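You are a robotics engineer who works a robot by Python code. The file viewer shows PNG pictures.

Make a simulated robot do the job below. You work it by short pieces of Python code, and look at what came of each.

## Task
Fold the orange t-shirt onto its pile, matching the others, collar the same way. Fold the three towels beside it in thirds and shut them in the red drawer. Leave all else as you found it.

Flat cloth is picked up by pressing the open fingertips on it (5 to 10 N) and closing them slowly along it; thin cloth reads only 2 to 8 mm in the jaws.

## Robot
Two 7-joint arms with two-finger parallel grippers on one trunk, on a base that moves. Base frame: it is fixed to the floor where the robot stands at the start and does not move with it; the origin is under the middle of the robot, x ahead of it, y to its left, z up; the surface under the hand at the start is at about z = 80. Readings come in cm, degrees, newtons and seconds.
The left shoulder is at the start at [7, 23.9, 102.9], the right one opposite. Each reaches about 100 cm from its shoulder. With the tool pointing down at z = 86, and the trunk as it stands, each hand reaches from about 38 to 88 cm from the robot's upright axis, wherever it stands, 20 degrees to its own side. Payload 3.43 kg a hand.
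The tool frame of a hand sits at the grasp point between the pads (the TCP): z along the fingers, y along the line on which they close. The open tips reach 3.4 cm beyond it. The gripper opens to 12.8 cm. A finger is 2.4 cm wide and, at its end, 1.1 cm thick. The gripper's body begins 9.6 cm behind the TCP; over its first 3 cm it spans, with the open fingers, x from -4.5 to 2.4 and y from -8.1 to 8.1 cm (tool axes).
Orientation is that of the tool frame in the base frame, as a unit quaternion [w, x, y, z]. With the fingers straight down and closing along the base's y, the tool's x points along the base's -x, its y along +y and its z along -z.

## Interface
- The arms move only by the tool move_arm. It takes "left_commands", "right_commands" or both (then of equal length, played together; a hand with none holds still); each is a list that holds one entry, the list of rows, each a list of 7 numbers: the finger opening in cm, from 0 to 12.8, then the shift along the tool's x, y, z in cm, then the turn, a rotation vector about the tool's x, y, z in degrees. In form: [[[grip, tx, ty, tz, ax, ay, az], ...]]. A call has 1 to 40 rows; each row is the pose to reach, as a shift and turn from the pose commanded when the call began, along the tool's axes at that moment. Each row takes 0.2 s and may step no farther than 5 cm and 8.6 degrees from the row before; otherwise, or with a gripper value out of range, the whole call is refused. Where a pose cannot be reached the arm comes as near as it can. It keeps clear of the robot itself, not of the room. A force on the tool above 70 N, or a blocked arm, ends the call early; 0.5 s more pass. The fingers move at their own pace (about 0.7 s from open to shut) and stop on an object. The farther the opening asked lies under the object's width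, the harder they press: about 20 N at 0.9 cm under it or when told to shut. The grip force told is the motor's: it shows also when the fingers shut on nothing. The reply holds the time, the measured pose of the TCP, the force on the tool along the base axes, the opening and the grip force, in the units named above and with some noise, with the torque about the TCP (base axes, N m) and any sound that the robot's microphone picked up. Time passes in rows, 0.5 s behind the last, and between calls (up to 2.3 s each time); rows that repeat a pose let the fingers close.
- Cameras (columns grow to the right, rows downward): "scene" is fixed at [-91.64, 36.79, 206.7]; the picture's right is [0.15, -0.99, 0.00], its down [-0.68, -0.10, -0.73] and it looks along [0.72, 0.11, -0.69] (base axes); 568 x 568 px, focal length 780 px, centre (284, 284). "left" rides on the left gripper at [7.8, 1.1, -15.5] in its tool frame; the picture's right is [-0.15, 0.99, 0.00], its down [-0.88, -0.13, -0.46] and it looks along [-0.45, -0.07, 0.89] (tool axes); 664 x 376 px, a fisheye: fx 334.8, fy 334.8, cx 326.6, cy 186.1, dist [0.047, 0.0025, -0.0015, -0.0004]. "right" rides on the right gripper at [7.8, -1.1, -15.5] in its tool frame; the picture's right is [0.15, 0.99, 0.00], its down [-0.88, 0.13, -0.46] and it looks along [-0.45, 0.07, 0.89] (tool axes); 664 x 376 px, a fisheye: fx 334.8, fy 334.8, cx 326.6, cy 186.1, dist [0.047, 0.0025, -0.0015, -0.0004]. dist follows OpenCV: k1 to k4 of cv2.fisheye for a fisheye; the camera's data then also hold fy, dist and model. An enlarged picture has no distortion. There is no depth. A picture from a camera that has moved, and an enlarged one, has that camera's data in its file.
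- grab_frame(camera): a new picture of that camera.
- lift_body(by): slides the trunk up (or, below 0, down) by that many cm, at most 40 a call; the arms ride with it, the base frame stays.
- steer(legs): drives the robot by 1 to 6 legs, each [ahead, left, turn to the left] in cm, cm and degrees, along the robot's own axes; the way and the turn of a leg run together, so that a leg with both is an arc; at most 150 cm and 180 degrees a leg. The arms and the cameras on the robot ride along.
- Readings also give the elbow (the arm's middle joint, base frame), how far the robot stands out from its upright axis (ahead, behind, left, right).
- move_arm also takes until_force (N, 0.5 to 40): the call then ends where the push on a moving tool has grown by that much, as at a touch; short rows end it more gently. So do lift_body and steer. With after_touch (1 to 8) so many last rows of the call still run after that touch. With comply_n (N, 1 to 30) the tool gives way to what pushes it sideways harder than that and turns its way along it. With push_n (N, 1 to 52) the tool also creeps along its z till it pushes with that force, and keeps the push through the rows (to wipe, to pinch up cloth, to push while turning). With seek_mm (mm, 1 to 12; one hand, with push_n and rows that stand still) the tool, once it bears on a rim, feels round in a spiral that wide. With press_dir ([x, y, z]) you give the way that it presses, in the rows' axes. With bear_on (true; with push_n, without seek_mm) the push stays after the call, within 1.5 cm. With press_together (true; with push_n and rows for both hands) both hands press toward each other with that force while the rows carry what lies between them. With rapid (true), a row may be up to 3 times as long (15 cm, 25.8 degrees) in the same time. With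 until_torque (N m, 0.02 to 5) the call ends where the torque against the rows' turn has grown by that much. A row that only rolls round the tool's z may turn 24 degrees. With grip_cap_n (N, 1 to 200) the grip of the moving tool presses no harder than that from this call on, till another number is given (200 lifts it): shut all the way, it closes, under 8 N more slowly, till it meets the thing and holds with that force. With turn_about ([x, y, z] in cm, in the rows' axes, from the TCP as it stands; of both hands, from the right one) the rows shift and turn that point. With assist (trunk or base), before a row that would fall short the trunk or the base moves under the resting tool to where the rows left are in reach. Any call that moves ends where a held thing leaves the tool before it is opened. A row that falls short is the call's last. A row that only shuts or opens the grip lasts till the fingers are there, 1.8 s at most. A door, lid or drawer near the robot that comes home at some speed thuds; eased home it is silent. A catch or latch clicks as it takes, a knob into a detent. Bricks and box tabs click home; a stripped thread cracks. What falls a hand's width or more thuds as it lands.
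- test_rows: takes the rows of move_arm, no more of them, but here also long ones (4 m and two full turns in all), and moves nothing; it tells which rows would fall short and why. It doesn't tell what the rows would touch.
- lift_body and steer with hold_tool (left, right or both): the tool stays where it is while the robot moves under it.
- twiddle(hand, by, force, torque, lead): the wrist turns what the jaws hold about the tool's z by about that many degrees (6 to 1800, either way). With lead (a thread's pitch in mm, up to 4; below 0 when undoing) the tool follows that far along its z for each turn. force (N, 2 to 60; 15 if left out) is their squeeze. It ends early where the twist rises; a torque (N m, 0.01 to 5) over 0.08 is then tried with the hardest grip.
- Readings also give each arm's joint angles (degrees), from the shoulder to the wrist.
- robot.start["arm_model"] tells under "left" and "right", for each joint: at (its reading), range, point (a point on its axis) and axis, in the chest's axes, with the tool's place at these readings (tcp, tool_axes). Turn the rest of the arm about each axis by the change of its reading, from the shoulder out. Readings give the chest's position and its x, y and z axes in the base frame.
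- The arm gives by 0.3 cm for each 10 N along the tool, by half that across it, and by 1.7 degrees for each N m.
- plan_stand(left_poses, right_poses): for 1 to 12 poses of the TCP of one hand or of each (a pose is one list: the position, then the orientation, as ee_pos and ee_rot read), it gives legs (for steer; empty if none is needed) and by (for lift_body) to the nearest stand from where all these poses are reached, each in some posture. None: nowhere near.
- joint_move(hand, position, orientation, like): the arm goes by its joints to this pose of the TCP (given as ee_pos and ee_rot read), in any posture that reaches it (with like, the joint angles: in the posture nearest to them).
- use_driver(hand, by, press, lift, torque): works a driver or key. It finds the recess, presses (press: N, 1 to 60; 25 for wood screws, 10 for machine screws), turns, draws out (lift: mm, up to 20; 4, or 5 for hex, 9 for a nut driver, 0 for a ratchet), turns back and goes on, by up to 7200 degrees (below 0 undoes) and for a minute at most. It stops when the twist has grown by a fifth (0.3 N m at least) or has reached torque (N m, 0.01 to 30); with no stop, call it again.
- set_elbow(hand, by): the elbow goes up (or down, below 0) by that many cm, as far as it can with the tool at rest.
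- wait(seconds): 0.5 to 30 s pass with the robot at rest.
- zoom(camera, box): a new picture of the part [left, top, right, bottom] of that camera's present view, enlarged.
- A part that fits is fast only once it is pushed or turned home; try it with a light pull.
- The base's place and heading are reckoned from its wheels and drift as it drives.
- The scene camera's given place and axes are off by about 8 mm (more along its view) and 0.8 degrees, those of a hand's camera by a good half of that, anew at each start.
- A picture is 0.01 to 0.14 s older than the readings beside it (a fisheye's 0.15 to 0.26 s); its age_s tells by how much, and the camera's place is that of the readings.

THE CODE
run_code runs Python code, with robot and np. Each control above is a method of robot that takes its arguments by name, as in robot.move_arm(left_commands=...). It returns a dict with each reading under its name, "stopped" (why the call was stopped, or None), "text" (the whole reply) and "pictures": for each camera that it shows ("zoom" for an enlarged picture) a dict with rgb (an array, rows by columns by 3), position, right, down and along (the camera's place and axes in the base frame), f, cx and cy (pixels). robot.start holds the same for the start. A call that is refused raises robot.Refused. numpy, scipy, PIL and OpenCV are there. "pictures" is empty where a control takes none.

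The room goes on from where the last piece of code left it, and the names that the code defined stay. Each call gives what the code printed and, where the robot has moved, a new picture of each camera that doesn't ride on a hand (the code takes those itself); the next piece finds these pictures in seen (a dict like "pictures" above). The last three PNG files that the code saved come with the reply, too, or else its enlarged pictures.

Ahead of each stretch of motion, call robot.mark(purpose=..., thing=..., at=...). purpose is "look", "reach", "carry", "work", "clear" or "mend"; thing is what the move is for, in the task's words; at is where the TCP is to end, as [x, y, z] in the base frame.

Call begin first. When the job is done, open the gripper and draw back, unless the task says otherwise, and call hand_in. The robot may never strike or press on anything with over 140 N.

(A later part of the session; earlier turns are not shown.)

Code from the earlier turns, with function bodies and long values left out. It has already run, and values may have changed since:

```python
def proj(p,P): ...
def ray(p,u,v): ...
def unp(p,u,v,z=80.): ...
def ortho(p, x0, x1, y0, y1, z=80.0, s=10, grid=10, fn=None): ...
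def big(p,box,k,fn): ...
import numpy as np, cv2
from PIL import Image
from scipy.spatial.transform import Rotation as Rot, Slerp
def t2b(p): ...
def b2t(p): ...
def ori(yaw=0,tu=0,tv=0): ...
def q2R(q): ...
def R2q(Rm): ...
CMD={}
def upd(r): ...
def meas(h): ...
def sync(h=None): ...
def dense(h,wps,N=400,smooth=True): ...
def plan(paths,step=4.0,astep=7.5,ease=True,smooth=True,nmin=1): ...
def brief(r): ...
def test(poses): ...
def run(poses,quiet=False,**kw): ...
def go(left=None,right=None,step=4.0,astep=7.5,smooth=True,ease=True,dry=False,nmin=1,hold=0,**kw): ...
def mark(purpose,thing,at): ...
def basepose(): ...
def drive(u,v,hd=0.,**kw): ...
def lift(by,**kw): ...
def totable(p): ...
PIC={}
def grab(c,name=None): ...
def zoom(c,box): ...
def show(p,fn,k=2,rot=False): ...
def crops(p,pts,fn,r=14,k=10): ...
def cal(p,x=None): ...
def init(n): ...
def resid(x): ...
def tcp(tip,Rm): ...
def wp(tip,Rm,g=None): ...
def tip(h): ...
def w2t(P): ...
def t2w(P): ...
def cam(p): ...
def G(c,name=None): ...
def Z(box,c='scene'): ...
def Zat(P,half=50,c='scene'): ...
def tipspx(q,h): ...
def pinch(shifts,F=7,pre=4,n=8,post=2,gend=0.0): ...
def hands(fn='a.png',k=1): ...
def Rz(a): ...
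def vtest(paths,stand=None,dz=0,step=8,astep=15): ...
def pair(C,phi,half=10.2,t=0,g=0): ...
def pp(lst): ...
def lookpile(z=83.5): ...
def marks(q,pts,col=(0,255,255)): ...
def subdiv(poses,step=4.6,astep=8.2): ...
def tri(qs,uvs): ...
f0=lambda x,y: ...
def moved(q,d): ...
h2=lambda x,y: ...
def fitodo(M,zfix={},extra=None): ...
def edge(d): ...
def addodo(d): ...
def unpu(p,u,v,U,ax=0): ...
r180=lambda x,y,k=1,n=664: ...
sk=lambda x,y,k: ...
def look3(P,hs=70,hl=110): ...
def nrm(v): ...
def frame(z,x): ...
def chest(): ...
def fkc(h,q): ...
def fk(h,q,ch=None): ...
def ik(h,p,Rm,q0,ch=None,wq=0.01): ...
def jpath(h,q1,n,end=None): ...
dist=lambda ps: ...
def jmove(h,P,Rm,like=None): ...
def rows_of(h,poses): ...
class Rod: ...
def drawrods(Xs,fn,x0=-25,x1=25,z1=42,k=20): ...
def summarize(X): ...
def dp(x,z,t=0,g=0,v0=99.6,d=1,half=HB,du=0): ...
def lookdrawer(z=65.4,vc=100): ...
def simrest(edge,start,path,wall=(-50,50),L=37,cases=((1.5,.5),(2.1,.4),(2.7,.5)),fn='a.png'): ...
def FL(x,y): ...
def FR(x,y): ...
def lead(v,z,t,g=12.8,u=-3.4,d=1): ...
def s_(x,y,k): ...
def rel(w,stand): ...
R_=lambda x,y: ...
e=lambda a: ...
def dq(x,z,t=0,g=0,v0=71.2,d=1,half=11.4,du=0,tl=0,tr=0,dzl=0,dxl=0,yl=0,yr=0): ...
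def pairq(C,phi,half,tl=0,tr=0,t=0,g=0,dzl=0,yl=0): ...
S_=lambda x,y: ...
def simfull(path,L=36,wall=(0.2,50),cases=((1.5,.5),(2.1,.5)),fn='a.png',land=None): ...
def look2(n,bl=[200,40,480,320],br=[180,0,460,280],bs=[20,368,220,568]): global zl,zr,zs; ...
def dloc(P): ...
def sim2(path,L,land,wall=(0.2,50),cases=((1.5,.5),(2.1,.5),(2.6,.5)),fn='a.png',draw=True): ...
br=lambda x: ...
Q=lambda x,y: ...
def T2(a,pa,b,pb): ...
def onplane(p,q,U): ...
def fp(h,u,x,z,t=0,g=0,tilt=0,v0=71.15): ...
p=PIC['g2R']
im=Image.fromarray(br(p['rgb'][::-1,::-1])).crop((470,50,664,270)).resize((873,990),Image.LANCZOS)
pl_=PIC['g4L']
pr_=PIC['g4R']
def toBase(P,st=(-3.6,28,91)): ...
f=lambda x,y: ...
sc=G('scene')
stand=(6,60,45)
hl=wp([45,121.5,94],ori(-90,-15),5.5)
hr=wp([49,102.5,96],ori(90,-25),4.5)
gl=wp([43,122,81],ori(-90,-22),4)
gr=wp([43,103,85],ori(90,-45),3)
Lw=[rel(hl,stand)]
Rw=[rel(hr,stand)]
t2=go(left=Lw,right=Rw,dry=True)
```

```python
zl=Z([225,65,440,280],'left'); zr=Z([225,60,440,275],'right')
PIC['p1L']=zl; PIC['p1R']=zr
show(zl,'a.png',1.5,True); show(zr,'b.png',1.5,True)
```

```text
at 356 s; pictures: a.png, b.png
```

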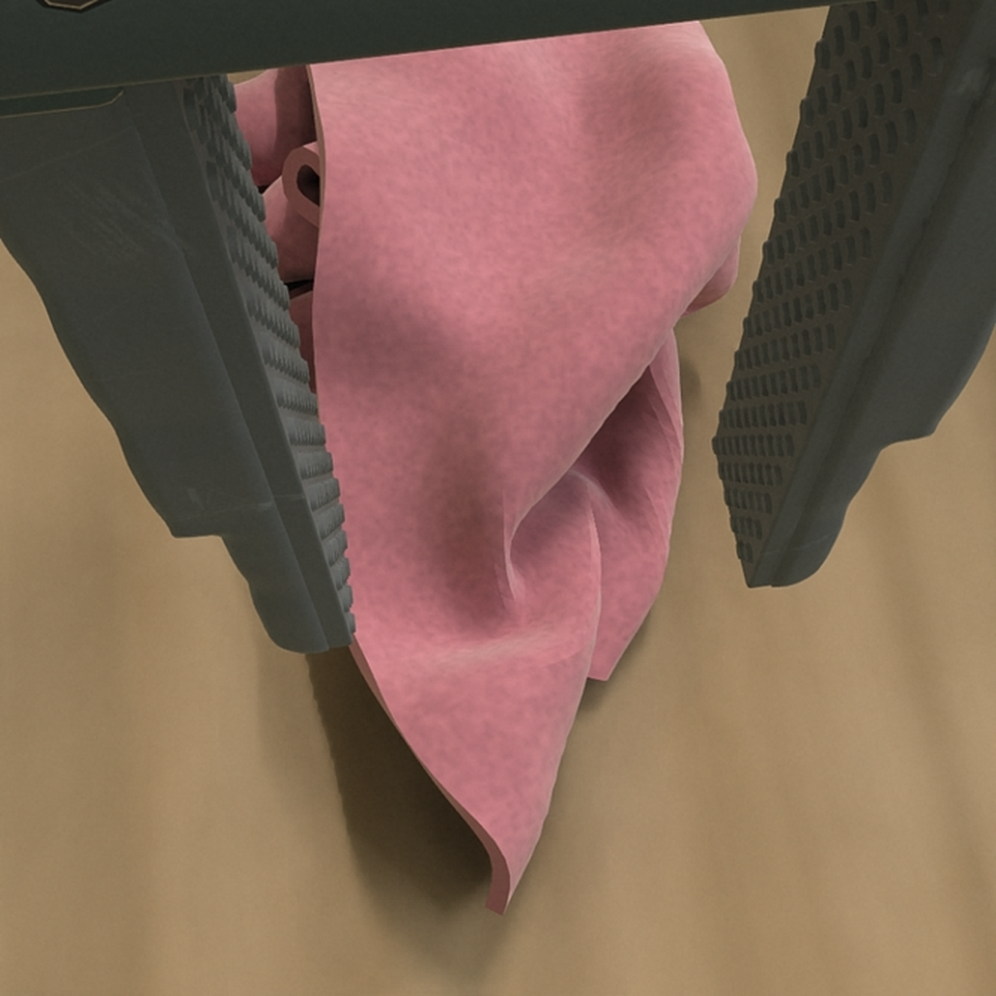

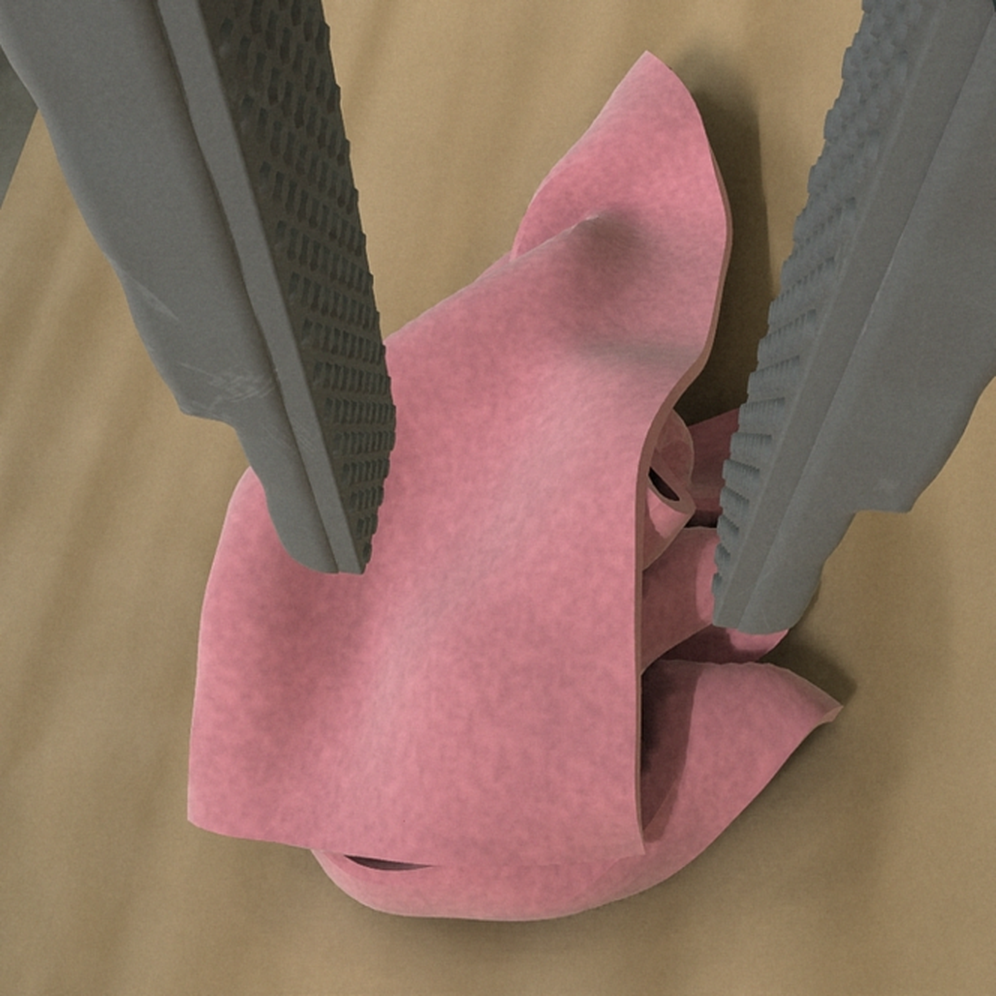

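```python
print('cams',zl['position'].round(1) if hasattr(zl['position'],'round') else zl['position'],np.round(zr['position'],1))
print('P2',tri([zl,zr],[R_(503,913),R_(645,52)]))
print('dimple',tri([zl,zr],[R_(505,500),R_(598,215)]))
print('loop',tri([zl,zr],[R_(303,178),R_(668,487)]))
g2=PIC['g2R']; G2=lambda x,y:(663-(470+(x+.5)/4.5-.5),663-(50+(y+.5)/4.5-.5))
t2=PIC['t2R']; S3=PIC['t3Sz']
print('P2 g2',tri([zl,g2],[R_(503,913),G2(772,93)]))
print('P1 g2',tri([zr,g2],[R_(645,853),G2(263,849)]))
print('P1 t2',tri([zr,t2],[R_(645,853),sk(703,455,2)]))
print('N t2',tri([zr,t2],[R_(188,820),sk(860,480,2)]),'scene',tri([zr,S3],[R_(188,820),sk(410,670,1.5)]))
print('tipC',tri([zr,g2],[R_(843,708),G2(497,875)]),tri([zr,t2],[R_(843,708),sk(655,478,2)]))
EL=np.array([(503,913),(510,875),(500,848),(480,823),(430,768),(390,708),(357,640),(322,430),(315,300),(325,160),(315,70)],float)
ER=[(660,62),(680,87),(703,135),(720,200),(721,280),(700,355),(665,405),(640,470),(635,600)]
def d2poly(q,Pl):
    best=1e9
    for a,b in zip(Pl[:-1],Pl[1:]):
        t=np.clip(np.dot(q-a,b-a)/np.dot(b-a,b-a),0,1); best=min(best,np.linalg.norm(a+t*(b-a)-q))
    return best
toL=lambda P:(663-np.array(proj(zl,P))+0.5)*1.5-0.5
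for q in ER:
    zs_=np.arange(80,90,0.05); ds=[d2poly(toL(unp(zr,*R_(*q),z)),EL) for z in zs_]; i=int(np.argmin(ds))
    print(q,unp(zr,*R_(*q),zs_[i]).round(2),round(ds[i],1),'sens',round(ds[min(i+10,len(ds)-1)],1))
for q in [(635,600),(635,750),(640,830),(645,853)]:
    print(q,[(z,unp(zr,*R_(*q),z).round(1)[:2].tolist(),((np.array(proj(S3,unp(zr,*R_(*q),z)))+.5)*1.5).round().tolist()) for z in (84,85,86,87)])
```

```text
cams [ 51.  130.5 112. ] [ 57.4  95.8 112.2]
P2 (array([ 42.51374105, 125.47037276,  81.84275415]), np.float64(0.23475087343624101))
dimple (array([ 42.61109321, 117.45730815,  84.61393107]), np.float64(0.33378280689577366))
loop (array([ 46.11183462, 109.17134415,  85.15900918]), np.float64(0.05912024347569978))
P2 g2 (array([ 42.52898058, 125.47641764,  81.55694082]), np.float64(0.1409580067338661))
P1 g2 (array([ 45.14527828, 101.88042398,  81.74968064]), np.float64(0.05806537331396449))
P1 t2 (array([ 45.36556749, 101.77291244,  82.37529986]), np.float64(0.024224581577256946))
N t2 (array([ 33.59795124, 101.66869229,  83.3310848 ]), np.float64(0.06170128435663644)) scene (array([ 34.05420185, 101.50503609,  83.78486766]), np.float64(0.03668574113192226))
tipC (array([ 48.68480069, 106.03901958,  79.26295067]), np.float64(0.030007252976738032)) (array([ 48.47683826, 106.03730065,  79.74438893]), np.float64(0.31489397265118796))
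(660, 62) [ 42.62 125.35  81.45] 0.3 sens 13.5
(680, 87) [ 44.04 122.87  82.9 ] 0.0 sens 10.4
(703, 135) [ 46.26 118.28  86.05] 0.1 sens 3.8
(720, 200) [ 45.12 119.66  81.65] 0.0 sens 1.3
(721, 280) [ 45.42 116.95  81.7 ] 0.0 sens 2.8
(700, 355) [ 45.97 113.27  83.95] 0.1 sens 5.9
(665, 405) [ 45.97 110.96  85.7 ] 0.0 sens 9.4
(640, 470) [ 45.86 109.02  86.35] 0.0 sens 5.1
(635, 600) [ 45.68 106.43  85.35] 0.0 sens 10.0
(635, 600) [(84, [45.1, 107.0], [238.0, 289.0]), (85, [45.5, 106.6], [251.0, 240.0]), (86, [46.0, 106.2], [263.0, 191.0]), (87, [46.4, 105.8], [276.0, 141.0])]
(635, 750) [(84, [45.5, 103.6], [405.0, 270.0]), (85, [45.9, 103.3], [412.0, 222.0]), (86, [46.4, 103.0], [418.0, 174.0]), (87, [46.8, 102.7], [425.0, 125.0])]
(640, 830) [(84, [45.8, 101.9], [487.0, 258.0]), (85, [46.2, 101.7], [491.0, 210.0]), (86, [46.7, 101.5], [495.0, 162.0]), (87, [47.1, 101.3], [499.0, 114.0])]
(645, 853) [(84, [46.0, 101.5], [510.0, 251.0]), (85, [46.4, 101.3], [513.0, 204.0]), (86, [46.8, 101.1], [516.0, 156.0]), (87, [47.2, 100.9], [520.0, 108.0])]
at 356 s; pictures: none, as the robot has not moved
```

```python
for q in [(510,895),(545,820),(575,715),(595,640),(608,678)]:
    print(q,unp(zl,*R_(*q),81.2).round(2))
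for q in [(500,848),(480,823),(430,768),(390,708)]:
    print(q,[unp(zl,*R_(*q),z).round(2) for z in (82,83)])
nz=lambda a:np.array(a,float)/np.linalg.norm(a)
e_=nz([0.1,0.85,0.5]); w_=nz(np.array([-1,0,0.0])-e_*np.dot([-1,0,0],e_)); n_=np.cross(e_,w_); n_*=np.sign(n_[2])
a=np.radians(45); zR_=np.cos(a)*w_-np.sin(a)*n_
RgR=frame(zR_,-e_); print(RgR.round(2))
E1=np.array([45.7,103.8,84.4]); TR=E1+1.6*w_-0.7*n_
RgL=Rz(22)@ori(-90,-20); TL=np.array([42.8,123.3,80.8]); print(RgL.round(2))
preR=wp(TR-6.5*RgR[:,2],RgR,3.0); preL=wp(TL-6*RgL[:,2],RgL,4.5)
t_=go(left=[preL,wp(TL,RgL,4.5)],right=[preR,wp(TR,RgR,3.0)],dry=True)
```

```text
(510, 895) [ 42.37 125.06  81.2 ]
(545, 820) [ 41.36 123.55  81.2 ]
(575, 715) [ 40.27 121.22  81.2 ]
(595, 640) [ 39.48 119.43  81.2 ]
(608, 678) [ 39.32 120.38  81.2 ]
(500, 848) [array([ 42.68, 124.23,  82.  ]), array([ 42.95, 124.44,  83.  ])]
(480, 823) [array([ 43.04, 123.68,  82.  ]), array([ 43.31, 123.9 ,  83.  ])]
(430, 768) [array([ 43.99, 122.42,  82.  ]), array([ 44.22, 122.69,  83.  ])]
(390, 708) [array([ 44.72, 121.05,  82.  ]), array([ 44.93, 121.36,  83.  ])]
[[-0.1  -0.7  -0.7 ]
 [-0.86 -0.3   0.42]
 [-0.5   0.65 -0.57]]
[[-0.37  0.87 -0.32]
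 [ 0.93  0.35 -0.13]
 [ 0.   -0.34 -0.94]]
8 rows: every row is in reach
at 356 s; pictures: scene
```

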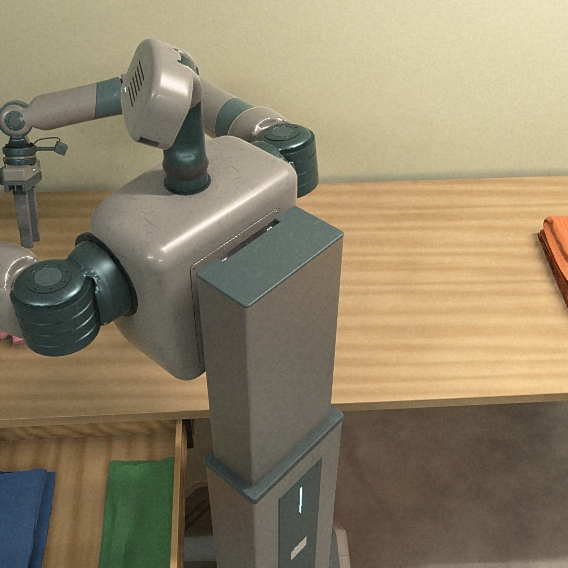

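```python
mark('reach','pink towel',wp(TR,RgR)[0])
r=go(left=[preL],right=[preR],step=2.5,astep=6)
zl=Z([235,65,425,255],'left'); zr=Z([235,50,445,260],'right')
PIC['p2L']=zl; PIC['p2R']=zr
show(zl,'a.png',1.5,True); show(zr,'b.png',1.5,True)
```

```text
left: p[ 45.8 124.5  89.6] z[-0.31 -0.13 -0.94] F[ 0.6 -0.7  0.8] w4.58 gf0.0 elb[ 24. 112. 122.] q[  80    4 -107   28  101  -92  -89]
right: p[ 51.2 100.1  89.5] z[-0.7   0.42 -0.57] F[-0.4  0.1  1.7] w3.06 gf0.0 elb[ 65.  57. 110.] q[ 56  33 -75  81 117 -59 -26]
t=358.8 stopped=None base=[-6.06, 60.73, 56.7] chestz=130.02 left joints allow a turn about the tool's z of: [80.0, -260.0] | right joints allow a turn about the tool's z of: [220.0, -150.0]
at 359 s; pictures: scene, a.png, b.png
```

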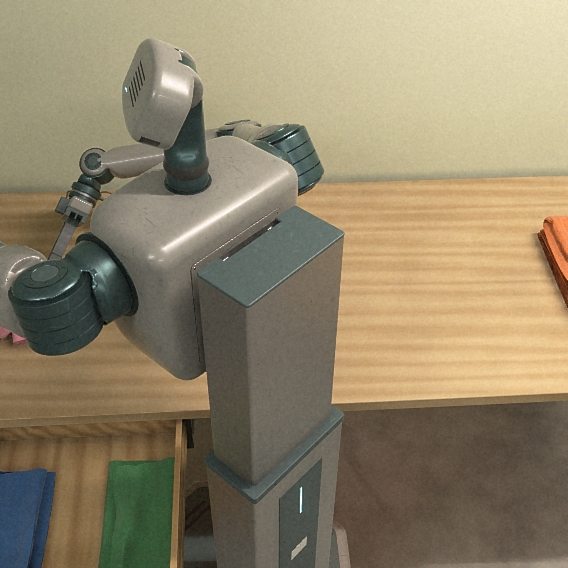

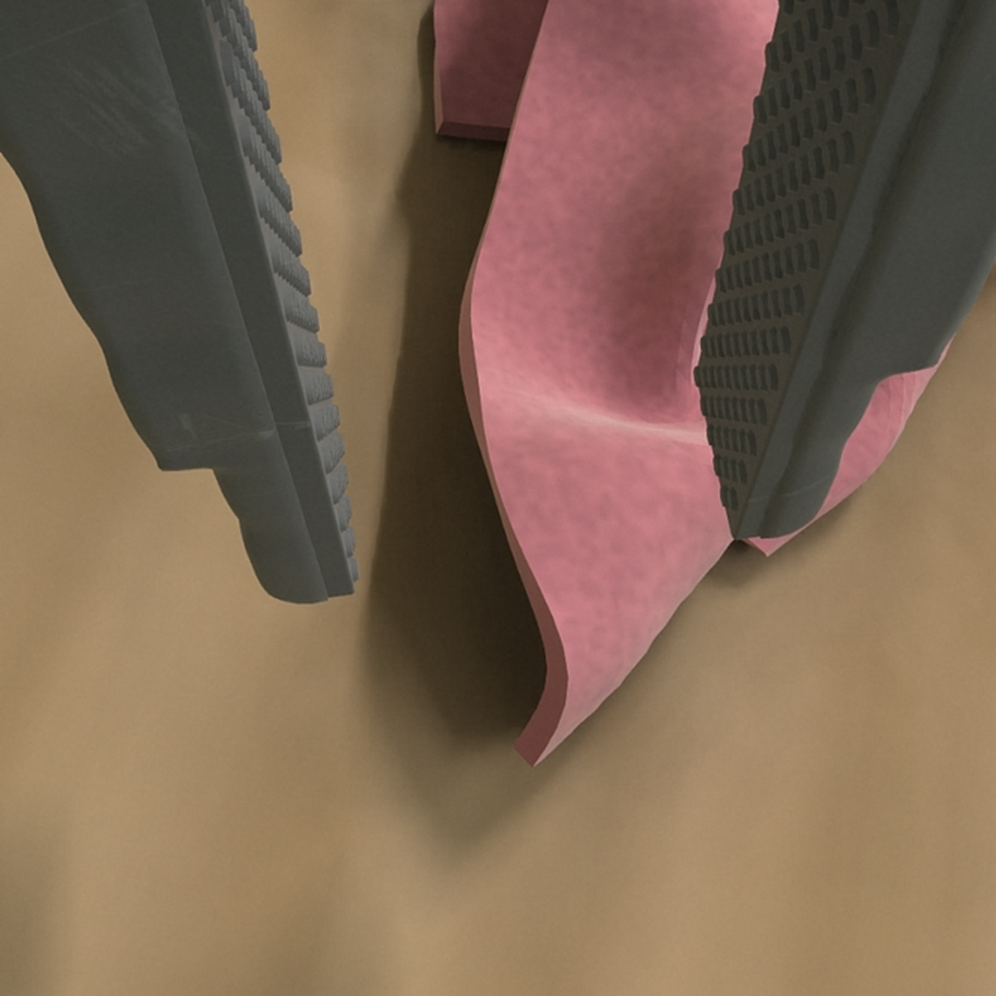

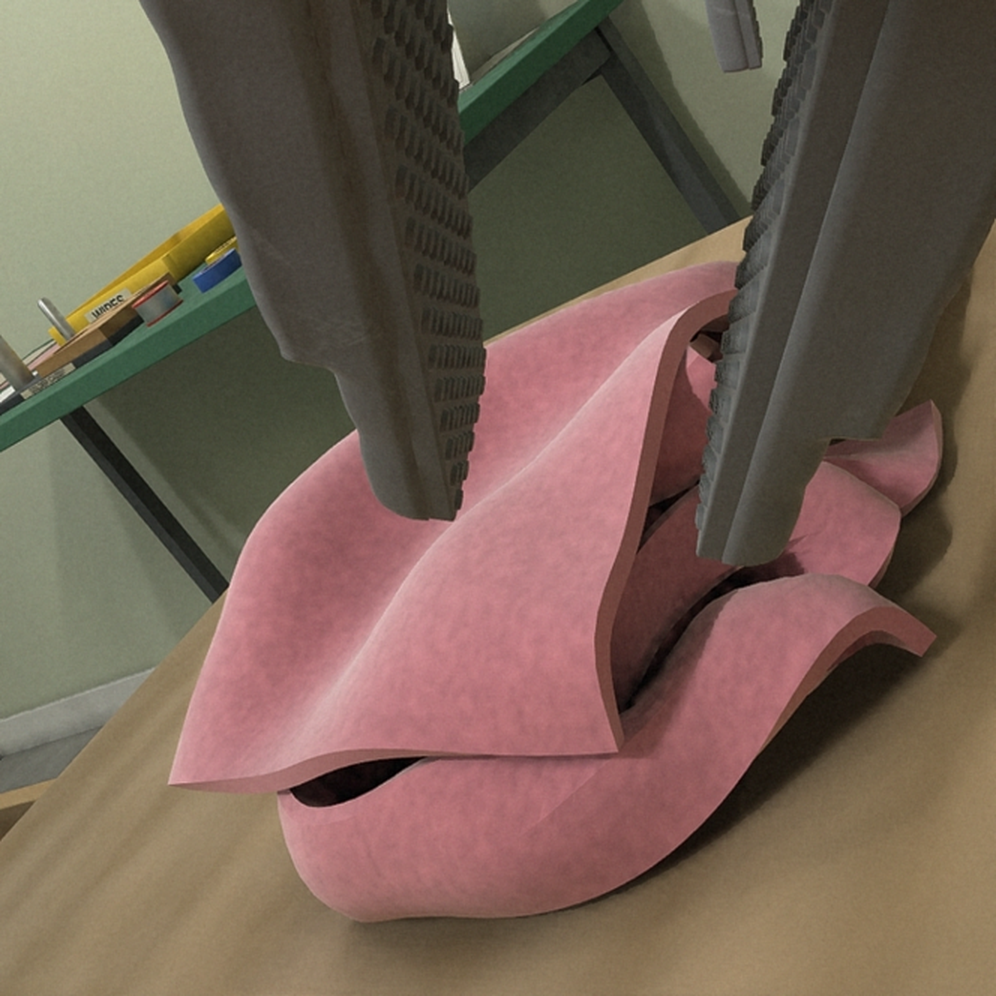

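```python
l1,r1,l2,r2=PIC['p1L'],PIC['p1R'],PIC['p2L'],PIC['p2R']
toP=lambda p,P:(663-np.array(proj(p,P))+0.5)*1.5-0.5
def match(pa,qs,pb,poly,z0=80,z1=89):
    out=[]
    for q in qs:
        zs_=np.arange(z0,z1,0.05); ds=[d2poly(toP(pb,unp(pa,*R_(*q),z)),np.array(poly,float)) for z in zs_]; i=int(np.argmin(ds))
        P=unp(pa,*R_(*q),zs_[i]); out.append(P); print(q,P.round(2),round(ds[i],1),'sens',round(ds[min(i+10,len(ds)-1)],1))
    return np.array(out)
print('P1',tri([r1,r2],[R_(645,853),R_(618,752)]),'N',tri([r1,r2],[R_(188,820),R_(168,785)]),'tipC',tri([r1,r2],[R_(843,708),R_(937,637)]))
ERp=match(r1,[(641,835),(637,800),(635,750),(635,680),(635,600),(640,470)],r2,[(618,752),(600,690),(592,645),(600,600),(625,530),(645,430),(665,340),(690,310)])
print('long edge'); LRp=match(r1,[(590,860),(520,864),(435,865),(345,853)],r2,[(618,752),(520,755),(430,752),(360,750),(300,762),(230,780),(168,785)])
print('crevice'); match(r1,[(650,668),(680,645),(715,625)],r2,[(622,712),(660,660),(700,610),(740,580)])
print('P2',tri([l1,l2],[R_(503,913),R_(533,767)]),tri([r1,l2],[R_(645,52),R_(533,767)]))
ELp=match(l2,[(555,725),(568,680),(555,620),(520,535),(485,430),(472,320)],l1,[(503,913),(510,875),(500,848),(480,823),(430,768),(390,708),(357,640),(322,430)])
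print('vs right'); match(l2,[(555,725),(568,680),(555,620),(520,535),(485,430),(472,320)],r1,[(645,52),(660,62),(680,87),(703,135),(720,200),(721,280),(700,355)])
```

```text
P1 (array([ 45.31852227, 101.8183839 ,  82.27649877]), np.float64(0.02196501903763338)) N (array([ 34.08119566, 101.56299035,  83.80368684]), np.float64(0.03197627652829661)) tipC (array([ 48.94009751, 105.76669768,  80.23374394]), np.float64(0.03131573461630463))
(641, 835) [ 45.36 102.08  82.75] 0.1 sens 4.7
(637, 800) [ 45.67 102.53  83.95] 0.5 sens 15.3
(635, 750) [ 45.62 103.5   84.25] 0.6 sens 17.9
(635, 680) [ 45.53 104.95  84.5 ] 0.6 sens 15.1
(635, 600) [ 45.57 106.53  85.1 ] 0.5 sens 13.9
(640, 470) [ 45.65 109.25  85.9 ] 0.9 sens 18.7
long edge
(590, 860) [ 44.27 101.47  82.8 ] 0.2 sens 20.7
(520, 864) [ 42.91 101.17  83.4 ] 0.1 sens 19.7
(435, 865) [ 41.23 100.88  84.1 ] 0.8 sens 22.5
(345, 853) [ 38.82 101.01  84.  ] 0.9 sens 19.6
crevice
(650, 668) [ 44.68 106.17  81.7 ] 0.7 sens 19.5
(680, 645) [ 45.37 106.73  81.7 ] 0.7 sens 18.2
(715, 625) [ 46.18 107.23  81.7 ] 50.7 sens 54.4
P2 (array([ 42.37204917, 125.3042824 ,  80.51024928]), np.float64(0.017846003564535143)) (array([ 42.41957724, 125.66307677,  81.62677035]), np.float64(0.2442977858657077))
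(555, 725) [ 42.25 124.69  80.85] 0.1 sens 1.3
(568, 680) [ 43.06 125.21  83.75] 0.0 sens 1.7
(555, 620) [ 43.19 124.02  82.9 ] 0.1 sens 3.5
(520, 535) [ 44.   122.95  82.95] 0.1 sens 3.8
(485, 430) [ 44.82 121.18  82.45] 0.1 sens 2.7
(472, 320) [ 45.09 117.65  80.  ] 3.5 sens 3.5
vs right
(555, 725) [ 42.57 125.14  81.95] 0.1 sens 14.2
(568, 680) [ 42.72 124.7   82.6 ] 0.5 sens 17.3
(555, 620) [ 43.2  124.05  82.95] 0.2 sens 15.5
(520, 535) [ 43.99 122.92  82.9 ] 0.6 sens 10.9
(485, 430) [ 44.79 121.09  82.3 ] 0.0 sens 5.3
(472, 320) [ 45.45 119.17  82.2 ] 3.6 sens 7.0
at 359 s; pictures: none, as the robot has not moved
```

```python
e_=nz([0,0.95,0.31]); w_=nz([-0.98,-0.06,0.19]); w_=nz(w_-e_*np.dot(w_,e_)); n_=np.cross(e_,w_); n_*=np.sign(n_[2])
zR_=nz(w_-n_); RgR=frame(zR_,-e_); yR=nz(w_+n_)
IR=np.array([43.15,103.65,84.9]); gR=2.9; TR=IR-yR*gR/2
RgL=Rz(28)@ori(-90,-20); yL=RgL[:,1]; yL=yL*np.sign(yL[0])
IL=np.array([41.35,122.65,81.75]); gL=3.1; TL=IL+yL*gL/2
print(TR.round(2),TL.round(2),yR.round(2),yL.round(2))
Lw=[wp(TL-3.2*RgL[:,2],RgL,gL),wp(TL,RgL,gL)]
Rw=[wp(TR-3.5*RgR[:,2],RgR,gR),wp(TR,RgR,gR)]
t_=go(left=Lw,right=Rw,dry=True)
if 'every row is in reach' in t_['text']:
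    mark('reach','pink towel',Rw[-1][0])
    r=go(left=Lw,right=Rw,step=1.0,astep=4)
    look2('p3',bl=[250,80,400,230],br=[270,80,420,230],bs=None)
```

```text
[ 43.95 104.03  83.75] [ 42.64 123.33  81.22] [-0.55 -0.26  0.79] [ 0.83  0.44 -0.34]
5 rows: every row is in reach
left: p[ 43.6 123.9  84.5] z[-0.31 -0.16 -0.94] F[ 0.6 -0.6  1.5] w3.08 gf0.1 elb[ 22. 113. 119.] q[  76    6 -106   31  100  -89  -83]
right: p[ 46.8 103.4  85.5] z[-0.83  0.17 -0.52] F[-0.1  0.9  1.9] w2.97 gf0.1 elb[ 60.  67. 108.] q[ 57  17 -76  57 122 -77 -31]
t=362.1 stopped=None base=[-6.06, 60.73, 56.7] chestz=130.03 left joints allow a turn about the tool's z of: [80.0, -260.0] | right joints allow a turn about the tool's z of: [220.0, -140.0]
[ 42.58 123.32  81.28] [ 43.93 104.03  83.69]
at 362 s; pictures: scene, a.png
```

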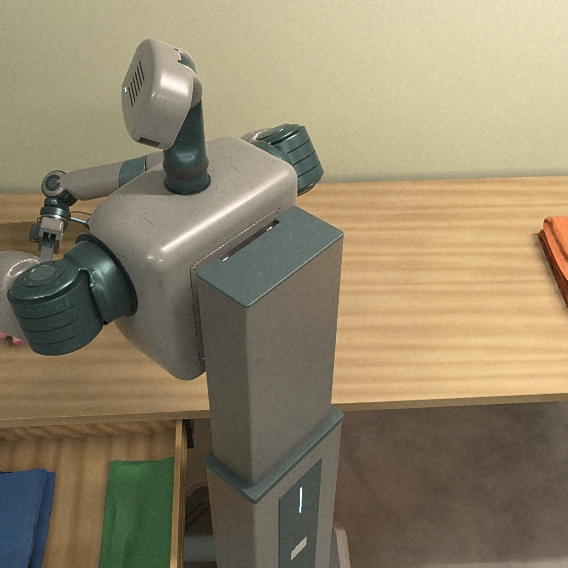

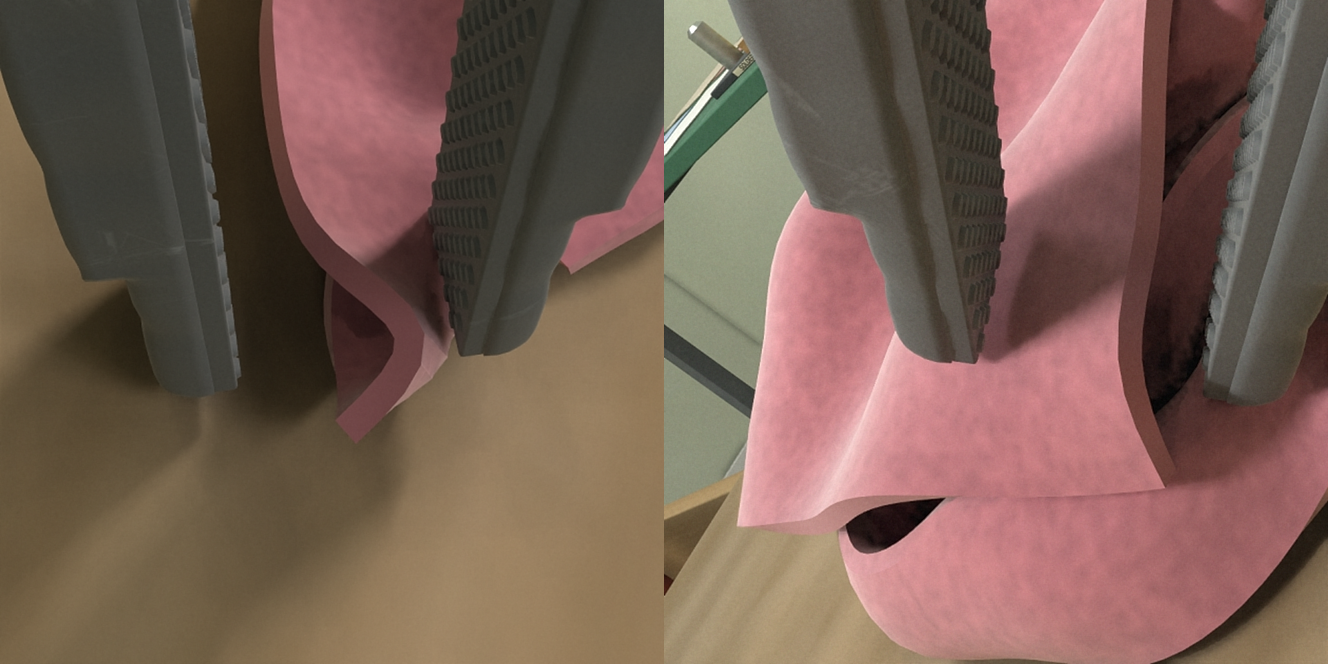

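```python
pl,Rl=CMD['left']; pr,Rr=CMD['right']; n=6
mark('work','pink towel',pr+1.1*yR)
ps={'left':[(pl-1.2*yL*(i+1)/n,Rl,gL*(1-(i+1)/n)) for i in range(n)]+[(pl-1.2*yL,Rl,0)]*2,
    'right':[(pr+1.1*yR*(i+1)/n,Rr,gR*(1-(i+1)/n)) for i in range(n)]+[(pr+1.1*yR,Rr,0)]*2}
r=run(ps)
look2('p4',bl=[250,80,400,230],br=[270,80,420,230],bs=None)
```

```text
left: p[ 42.6 123.3  84.8] z[-0.3  -0.16 -0.94] F[ 0.7 -0.6  1.3] w0.3 gf20.1 elb[ 20. 115. 120.] q[  78   10 -109   39  103  -87  -79]
right: p[ 46.2 103.2  86.4] z[-0.84  0.17 -0.52] F[0.3 1.3 1. ] w0.48 gf3.3 elb[ 61.  67. 108.] q[ 58  19 -78  60 123 -76 -29]
t=364.5 stopped=None base=[-6.06, 60.73, 56.7] chestz=129.99 left joints allow a turn about the tool's z of: [90.0, -250.0] | right joints allow a turn about the tool's z of: [220.0, -140.0]
[ 41.61 122.72  81.61] [ 43.38 103.75  84.58]
at 364 s; pictures: scene, a.png
```

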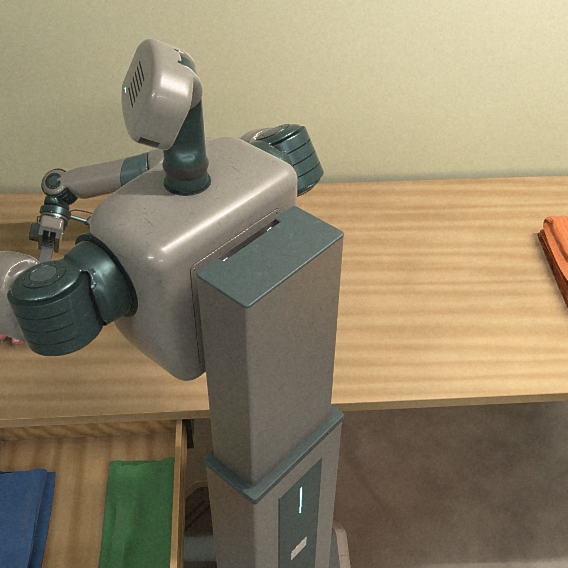

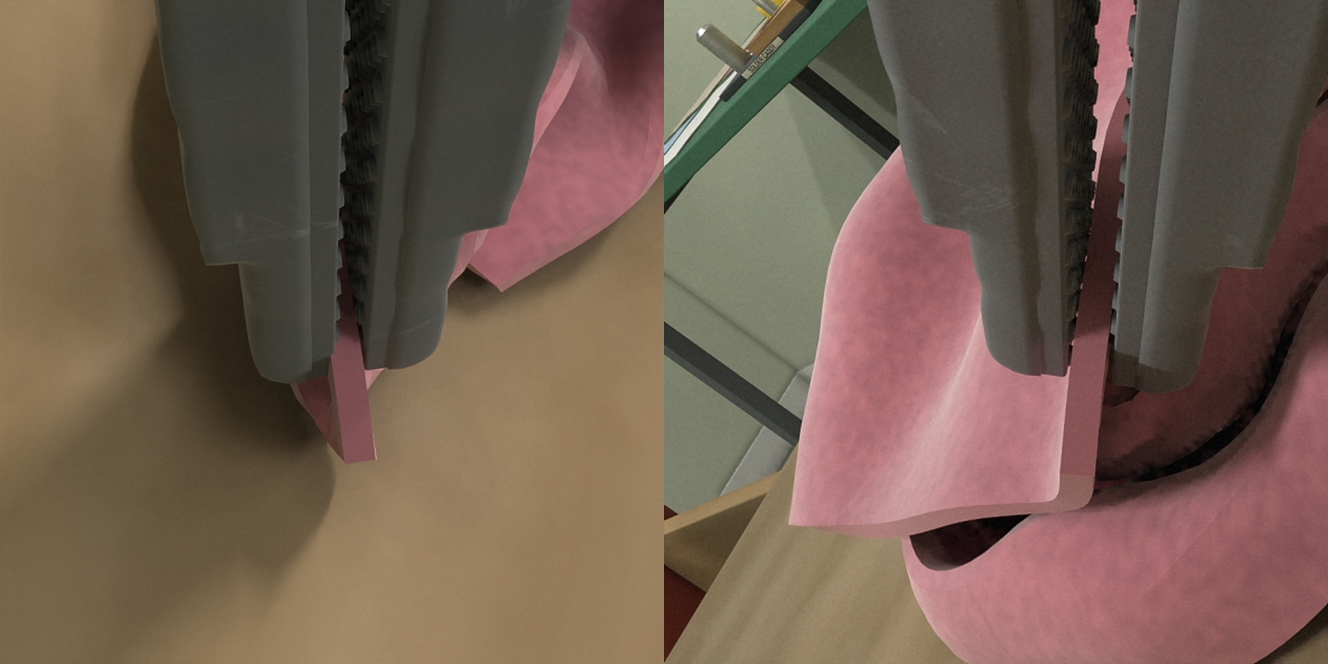

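```python
pl,Rl=CMD['left']; pr,Rr=CMD['right']
mark('carry','pink towel',pr+[0,0,1.2])
zs_=[0.0,0.05,0.2,0.6,1.2]
r=run({'left':[(pl+[0,0,z*1.6],Rl,0) for z in zs_],'right':[(pr+[0,0,z],Rr,0) for z in zs_]})
look2('p5',bl=[250,80,400,230],br=[270,80,420,230],bs=None)
```

```text
left: p[ 42.7 123.3  86.7] z[-0.3  -0.16 -0.94] F[ 0.4 -0.7  0.9] w0.3 gf20.4 elb[ 20. 116. 121.] q[  80   11 -108   42  103  -88  -77]
right: p[ 46.2 103.1  87.5] z[-0.84  0.17 -0.52] F[-0.9  0.3  0.8] w0.48 gf3.6 elb[ 61.  66. 109.] q[ 58  19 -77  62 123 -76 -27]
t=366.0 stopped=None base=[-6.06, 60.73, 56.7] chestz=129.99 left joints allow a turn about the tool's z of: [90.0, -250.0] | right joints allow a turn about the tool's z of: [220.0, -150.0]
[ 41.64 122.74  83.53] [ 43.31 103.71  85.76]
at 366 s; pictures: scene, a.png
```

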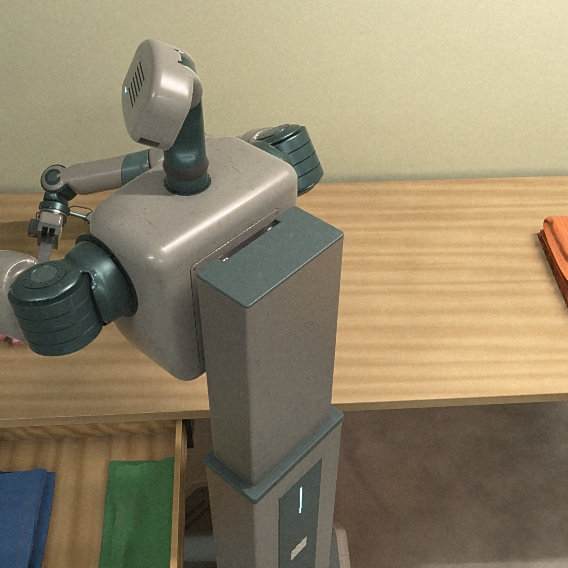

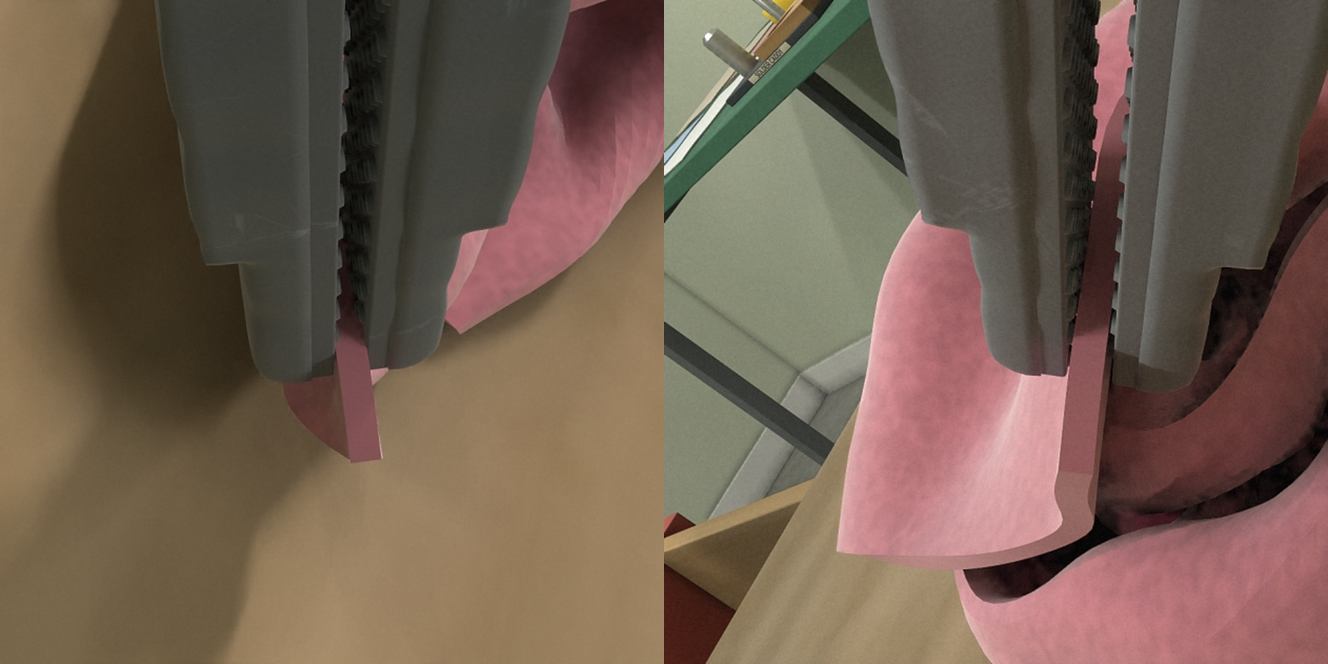

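```python
pr,Rr=CMD['right']
mark('work','pink towel',pr)
r=run({'right':[(pr,Rr,0)]},grip_cap_n=20)
```

```text
left: p[ 42.6 123.3  86.8] z[-0.3  -0.16 -0.94] F[ 0.4 -0.5  0.8] w0.3 gf20.2 elb[ 20. 116. 121.] q[  80   11 -108   43  103  -88  -77]
right: p[ 46.2 103.1  87.6] z[-0.84  0.17 -0.52] F[-0.9  0.6  0.5] w0.48 gf3.4 elb[ 61.  66. 109.] q[ 58  19 -77  62 123 -76 -27]
t=366.3 stopped=None base=[-6.06, 60.73, 56.7] chestz=129.99 right joints allow a turn about the tool's z of: [220.0, -150.0]
at 366 s; pictures: scene
```

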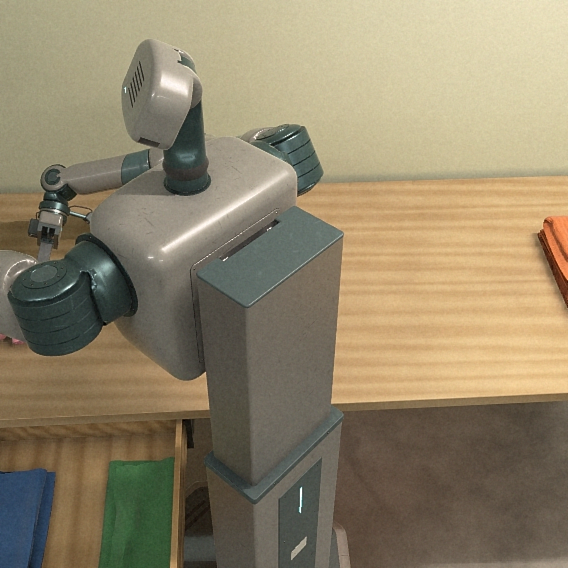

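```python
print(r['text'])
import dis
f=run
print(' '.join(f"{i.opname}:{i.argrepr}" if i.argrepr else i.opname for i in dis.get_instructions(f) if i.opname not in('RESUME','PUSH_NULL','PRECALL','CACHE')).replace('LOAD_FAST:','').replace('LOAD_CONST:','').replace('LOAD_GLOBAL:','').replace('BINARY_OP:','').replace('STORE_FAST:','=>').replace('LOAD_ATTR:','.').replace('LOAD_DEREF:','').replace('BINARY_SUBSCR','[]'))
```

```text
clock: 366.3
left_ee_pos: [17.19, 129.31, 86.8]
left_ee_rot: [-0.074, 0.42, 0.891, -0.157]
left_force: [0.5, -0.4, 0.8]
left_mean force: [0.3, -0.73, 0.8]
left_moment: [0.11, 0.06, -0.04]
left_gripper_width: 0.3
left_grip_force: 20.2
left_joint angles: [79.5, 11.4, -108.5, 42.7, 102.9, -87.7, -76.9]
left_elbow: [-4.0, 117.6, 121.3]
right_ee_pos: [24.67, 110.27, 87.55]
right_ee_rot: [0.277, 0.719, -0.494, -0.404]
right_force: [-1.0, 0.4, 0.5]
right_mean force: [-0.97, 0.41, 0.62]
right_moment: [-0.04, -0.17, 0.1]
right_gripper_width: 0.48
right_grip_force: 3.4
right_joint angles: [58.5, 19.4, -77.3, 62.0, 123.2, -75.6, -27.4]
right_elbow: [46.8, 77.2, 109.0]
right joints allow a turn about the tool's z of: [220.0, -150.0]
trunk travel left (down, up): [-78.1, 15.9]
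robot x, y, heading: [-6.06, 60.73, 56.7]
stands out: [84.0, 30.0, 38.0, 43.0]
chest position: [-5.66, 61.25, 129.99]
chest axes: [[0.5472, 0.837, -0.0051], [-0.837, 0.5472, 0.0], [0.0028, 0.0043, 1.0]]
len + NULL next + NULL iter + NULL poses .values + NULL|self CALL CALL CALL CALL =>n 0 =>i LOAD_FAST_i, n COMPARE_OP:bool(<) EXTENDED_ARG POP_JUMP_IF_FALSE:to L10 poses .items + NULL|self CALL GET_ITER LOAD_FAST_AND_CLEAR:h LOAD_FAST_AND_CLEAR:p SWAP BUILD_MAP SWAP GET_ITER FOR_ITER:to L3 UNPACK_SEQUENCE STORE_FAST_=>h, p LOAD_FAST_h, p LOAD_FAST_i, i 40 + BINARY_SLICE MAP_ADD JUMP_BACKWARD:to L2 END_FOR POP_TOP =>part =>h =>p robot .move_arm () BUILD_MAP part .items + NULL|self CALL GET_ITER LOAD_FAST_AND_CLEAR:h LOAD_FAST_AND_CLEAR:p SWAP BUILD_MAP SWAP GET_ITER FOR_ITER:to L5 UNPACK_SEQUENCE STORE_FAST_=>h, p h '_commands' + rows_of + NULL LOAD_FAST_h, p CALL BUILD_LIST MAP_ADD JUMP_BACKWARD:to L4 END_FOR POP_TOP SWAP =>p =>h DICT_MERGE kw DICT_MERGE CALL_FUNCTION_EX =>r upd + NULL r CALL POP_TOP part .items + NULL|self CALL GET_ITER FOR_ITER:to L8 UNPACK_SEQUENCE STORE_FAST_=>h, p p -1 [] 2 [] GRIP h STORE_SUBSCR np .array p -1 [] 0 [] CALL p -1 [] 1 [] BUILD_TUPLE CMD h STORE_SUBSCR meas + NULL h CALL UNPACK_SEQUENCE STORE_FAST_=>pm, Rm r 'stopped' [] TO_BOOL POP_JUMP_IF_TRUE:to L7 'push_n' kw CONTAINS_OP POP_JUMP_IF_TRUE:to L7 'comply_n' kw CONTAINS_OP POP_JUMP_IF_TRUE:to L7 np .linalg .norm + NULL|self pm CMD h [] 0 [] - CALL 0.8 COMPARE_OP:bool(>) POP_JUMP_IF_TRUE:to L7 JUMP_BACKWARD:to L6 sync + NULL h CALL POP_TOP JUMP_BACKWARD:to L6 END_FOR POP_TOP i 40 += =>i r 'stopped' [] TO_BOOL POP_JUMP_IF_FALSE:to L9 JUMP_FORWARD:to L10 LOAD_FAST_i, n COMPARE_OP:bool(<) POP_JUMP_IF_FALSE:to L10 EXTENDED_ARG JUMP_BACKWARD:to L1 quiet TO_BOOL POP_JUMP_IF_TRUE:to L11 brief +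 NULL LOAD_FAST_CHECK:r CALL POP_TOP LOAD_FAST_CHECK:r RETURN_VALUE SWAP POP_TOP SWAP =>p =>h RERAISE SWAP POP_TOP SWAP =>p =>h RERAISE
at 366 s; pictures: none, as the robot has not moved
```

```python
r=run({'right':[(pr,Rr,0.47),(pr,Rr,0),(pr,Rr,0)]},grip_cap_n=200)
look2('p6',bl=[250,80,400,230],br=[270,80,420,230],bs=None)
```

```text
left: p[ 42.6 123.3  86.8] z[-0.3  -0.16 -0.94] F[ 0.2 -0.9  0.8] w0.3 gf20.1 elb[ 20. 116. 121.] q[  80   11 -108   43  103  -88  -77]
right: p[ 46.1 103.1  87.5] z[-0.84  0.17 -0.52] F[-0.8  0.5  0.7] w0.48 gf3.9 elb[ 61.  66. 109.] q[ 58  19 -77  62 123 -76 -27]
t=371.9 stopped=None base=[-6.06, 60.73, 56.7] chestz=129.99 right joints allow a turn about the tool's z of: [220.0, -150.0]
[ 41.59 122.75  83.59] [ 43.31 103.72  85.77]
at 372 s; pictures: scene, a.png
```

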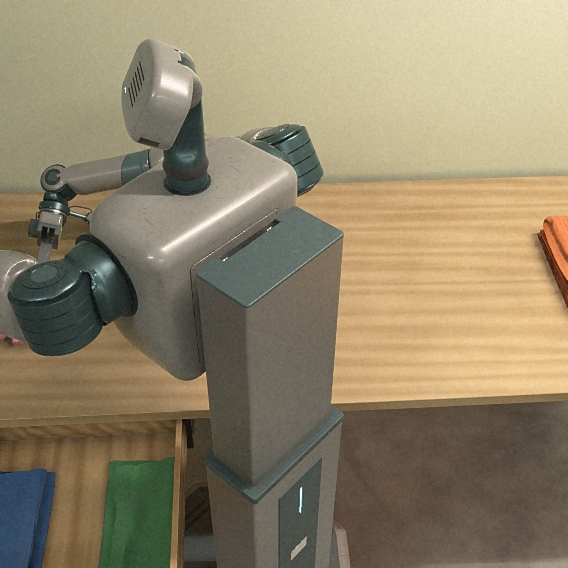

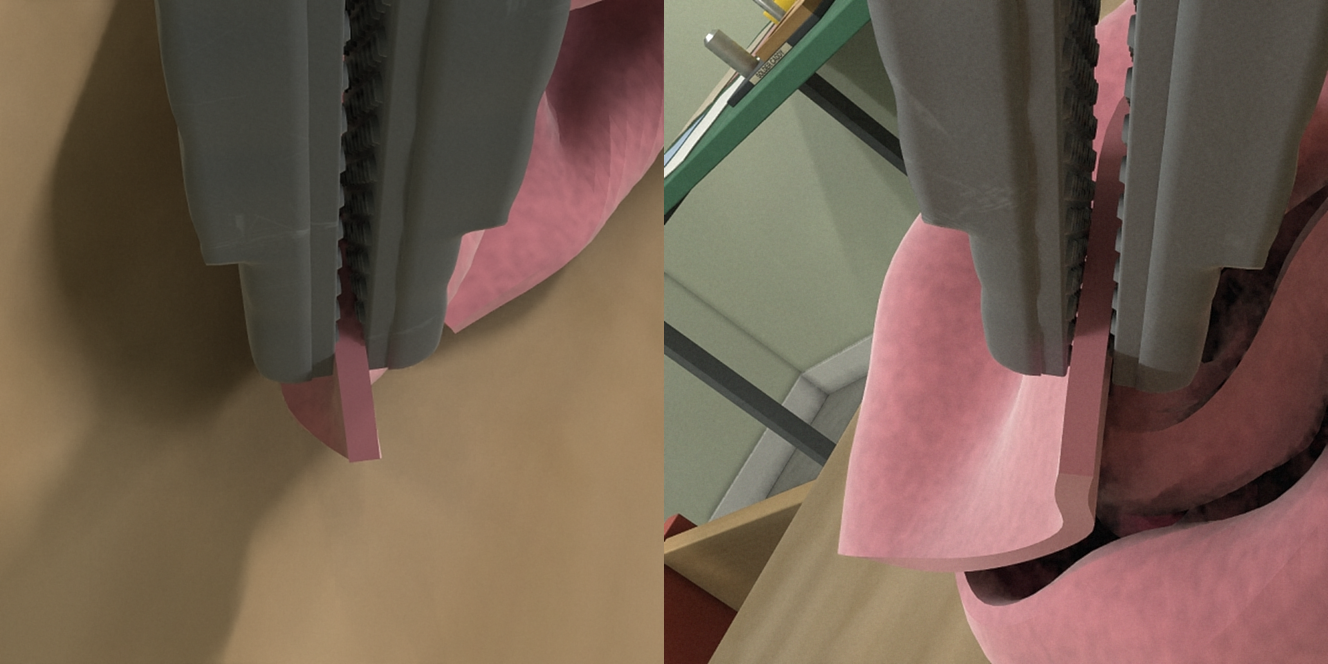

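```python
def sl(R0,R1,t): return Slerp([0,1],Rot.from_matrix([R0,R1]))(t).as_matrix()
PA=pairq([42,111.5,103],8,9.9,tl=5,t=-8)
pl,Rl=CMD['left']; pr,Rr=CMD['right']
tl_,tr_=tip('left'),tip('right')
Lw=[wp(tl_+[-0.3,-0.2,7],sl(Rl,PA[0][1],0.35),0),PA[0]]
Rw=[wp(tr_+[-0.3,-0.4,5.5],sl(Rr,PA[1][1],0.35),0),PA[1]]
t_=go(left=Lw,right=Rw,dry=True)
if 'every row is in reach' in t_['text']:
    mark('carry','pink towel',Rw[-1][0])
    r=go(left=Lw,right=Rw,step=2.2,astep=5)
    look2('p7',bl=[220,40,440,260],br=[220,40,440,260],bs=[0,130,160,360])
```

```text
8 rows: every row is in reach
left: p[ 41.1 121.  106.4] z[-0.15  0.07 -0.99] F[0.  0.  0.2] w0.3 gf19.8 elb[ 11. 122. 136.] q[ 100   25 -106   83   98  -88  -71]
right: p[ 43.8 101.8 106.4] z[-0.14 -0.02 -0.99] F[ 0.3  0.5 -0.4] w0.46 gf2.9 elb[ 64.  73. 132.] q[ 93  16 -94  97  99 -82  28]
t=375.6 stopped=None base=[-6.06, 60.73, 56.7] chestz=129.99 left joints allow a turn about the tool's z of: [100.0, -250.0] | right joints allow a turn about the tool's z of: [180.0, -200.0]
[ 40.6  121.23 103.02] [ 43.37 101.73 103.  ]
at 376 s; pictures: scene, a.png, c.png
```

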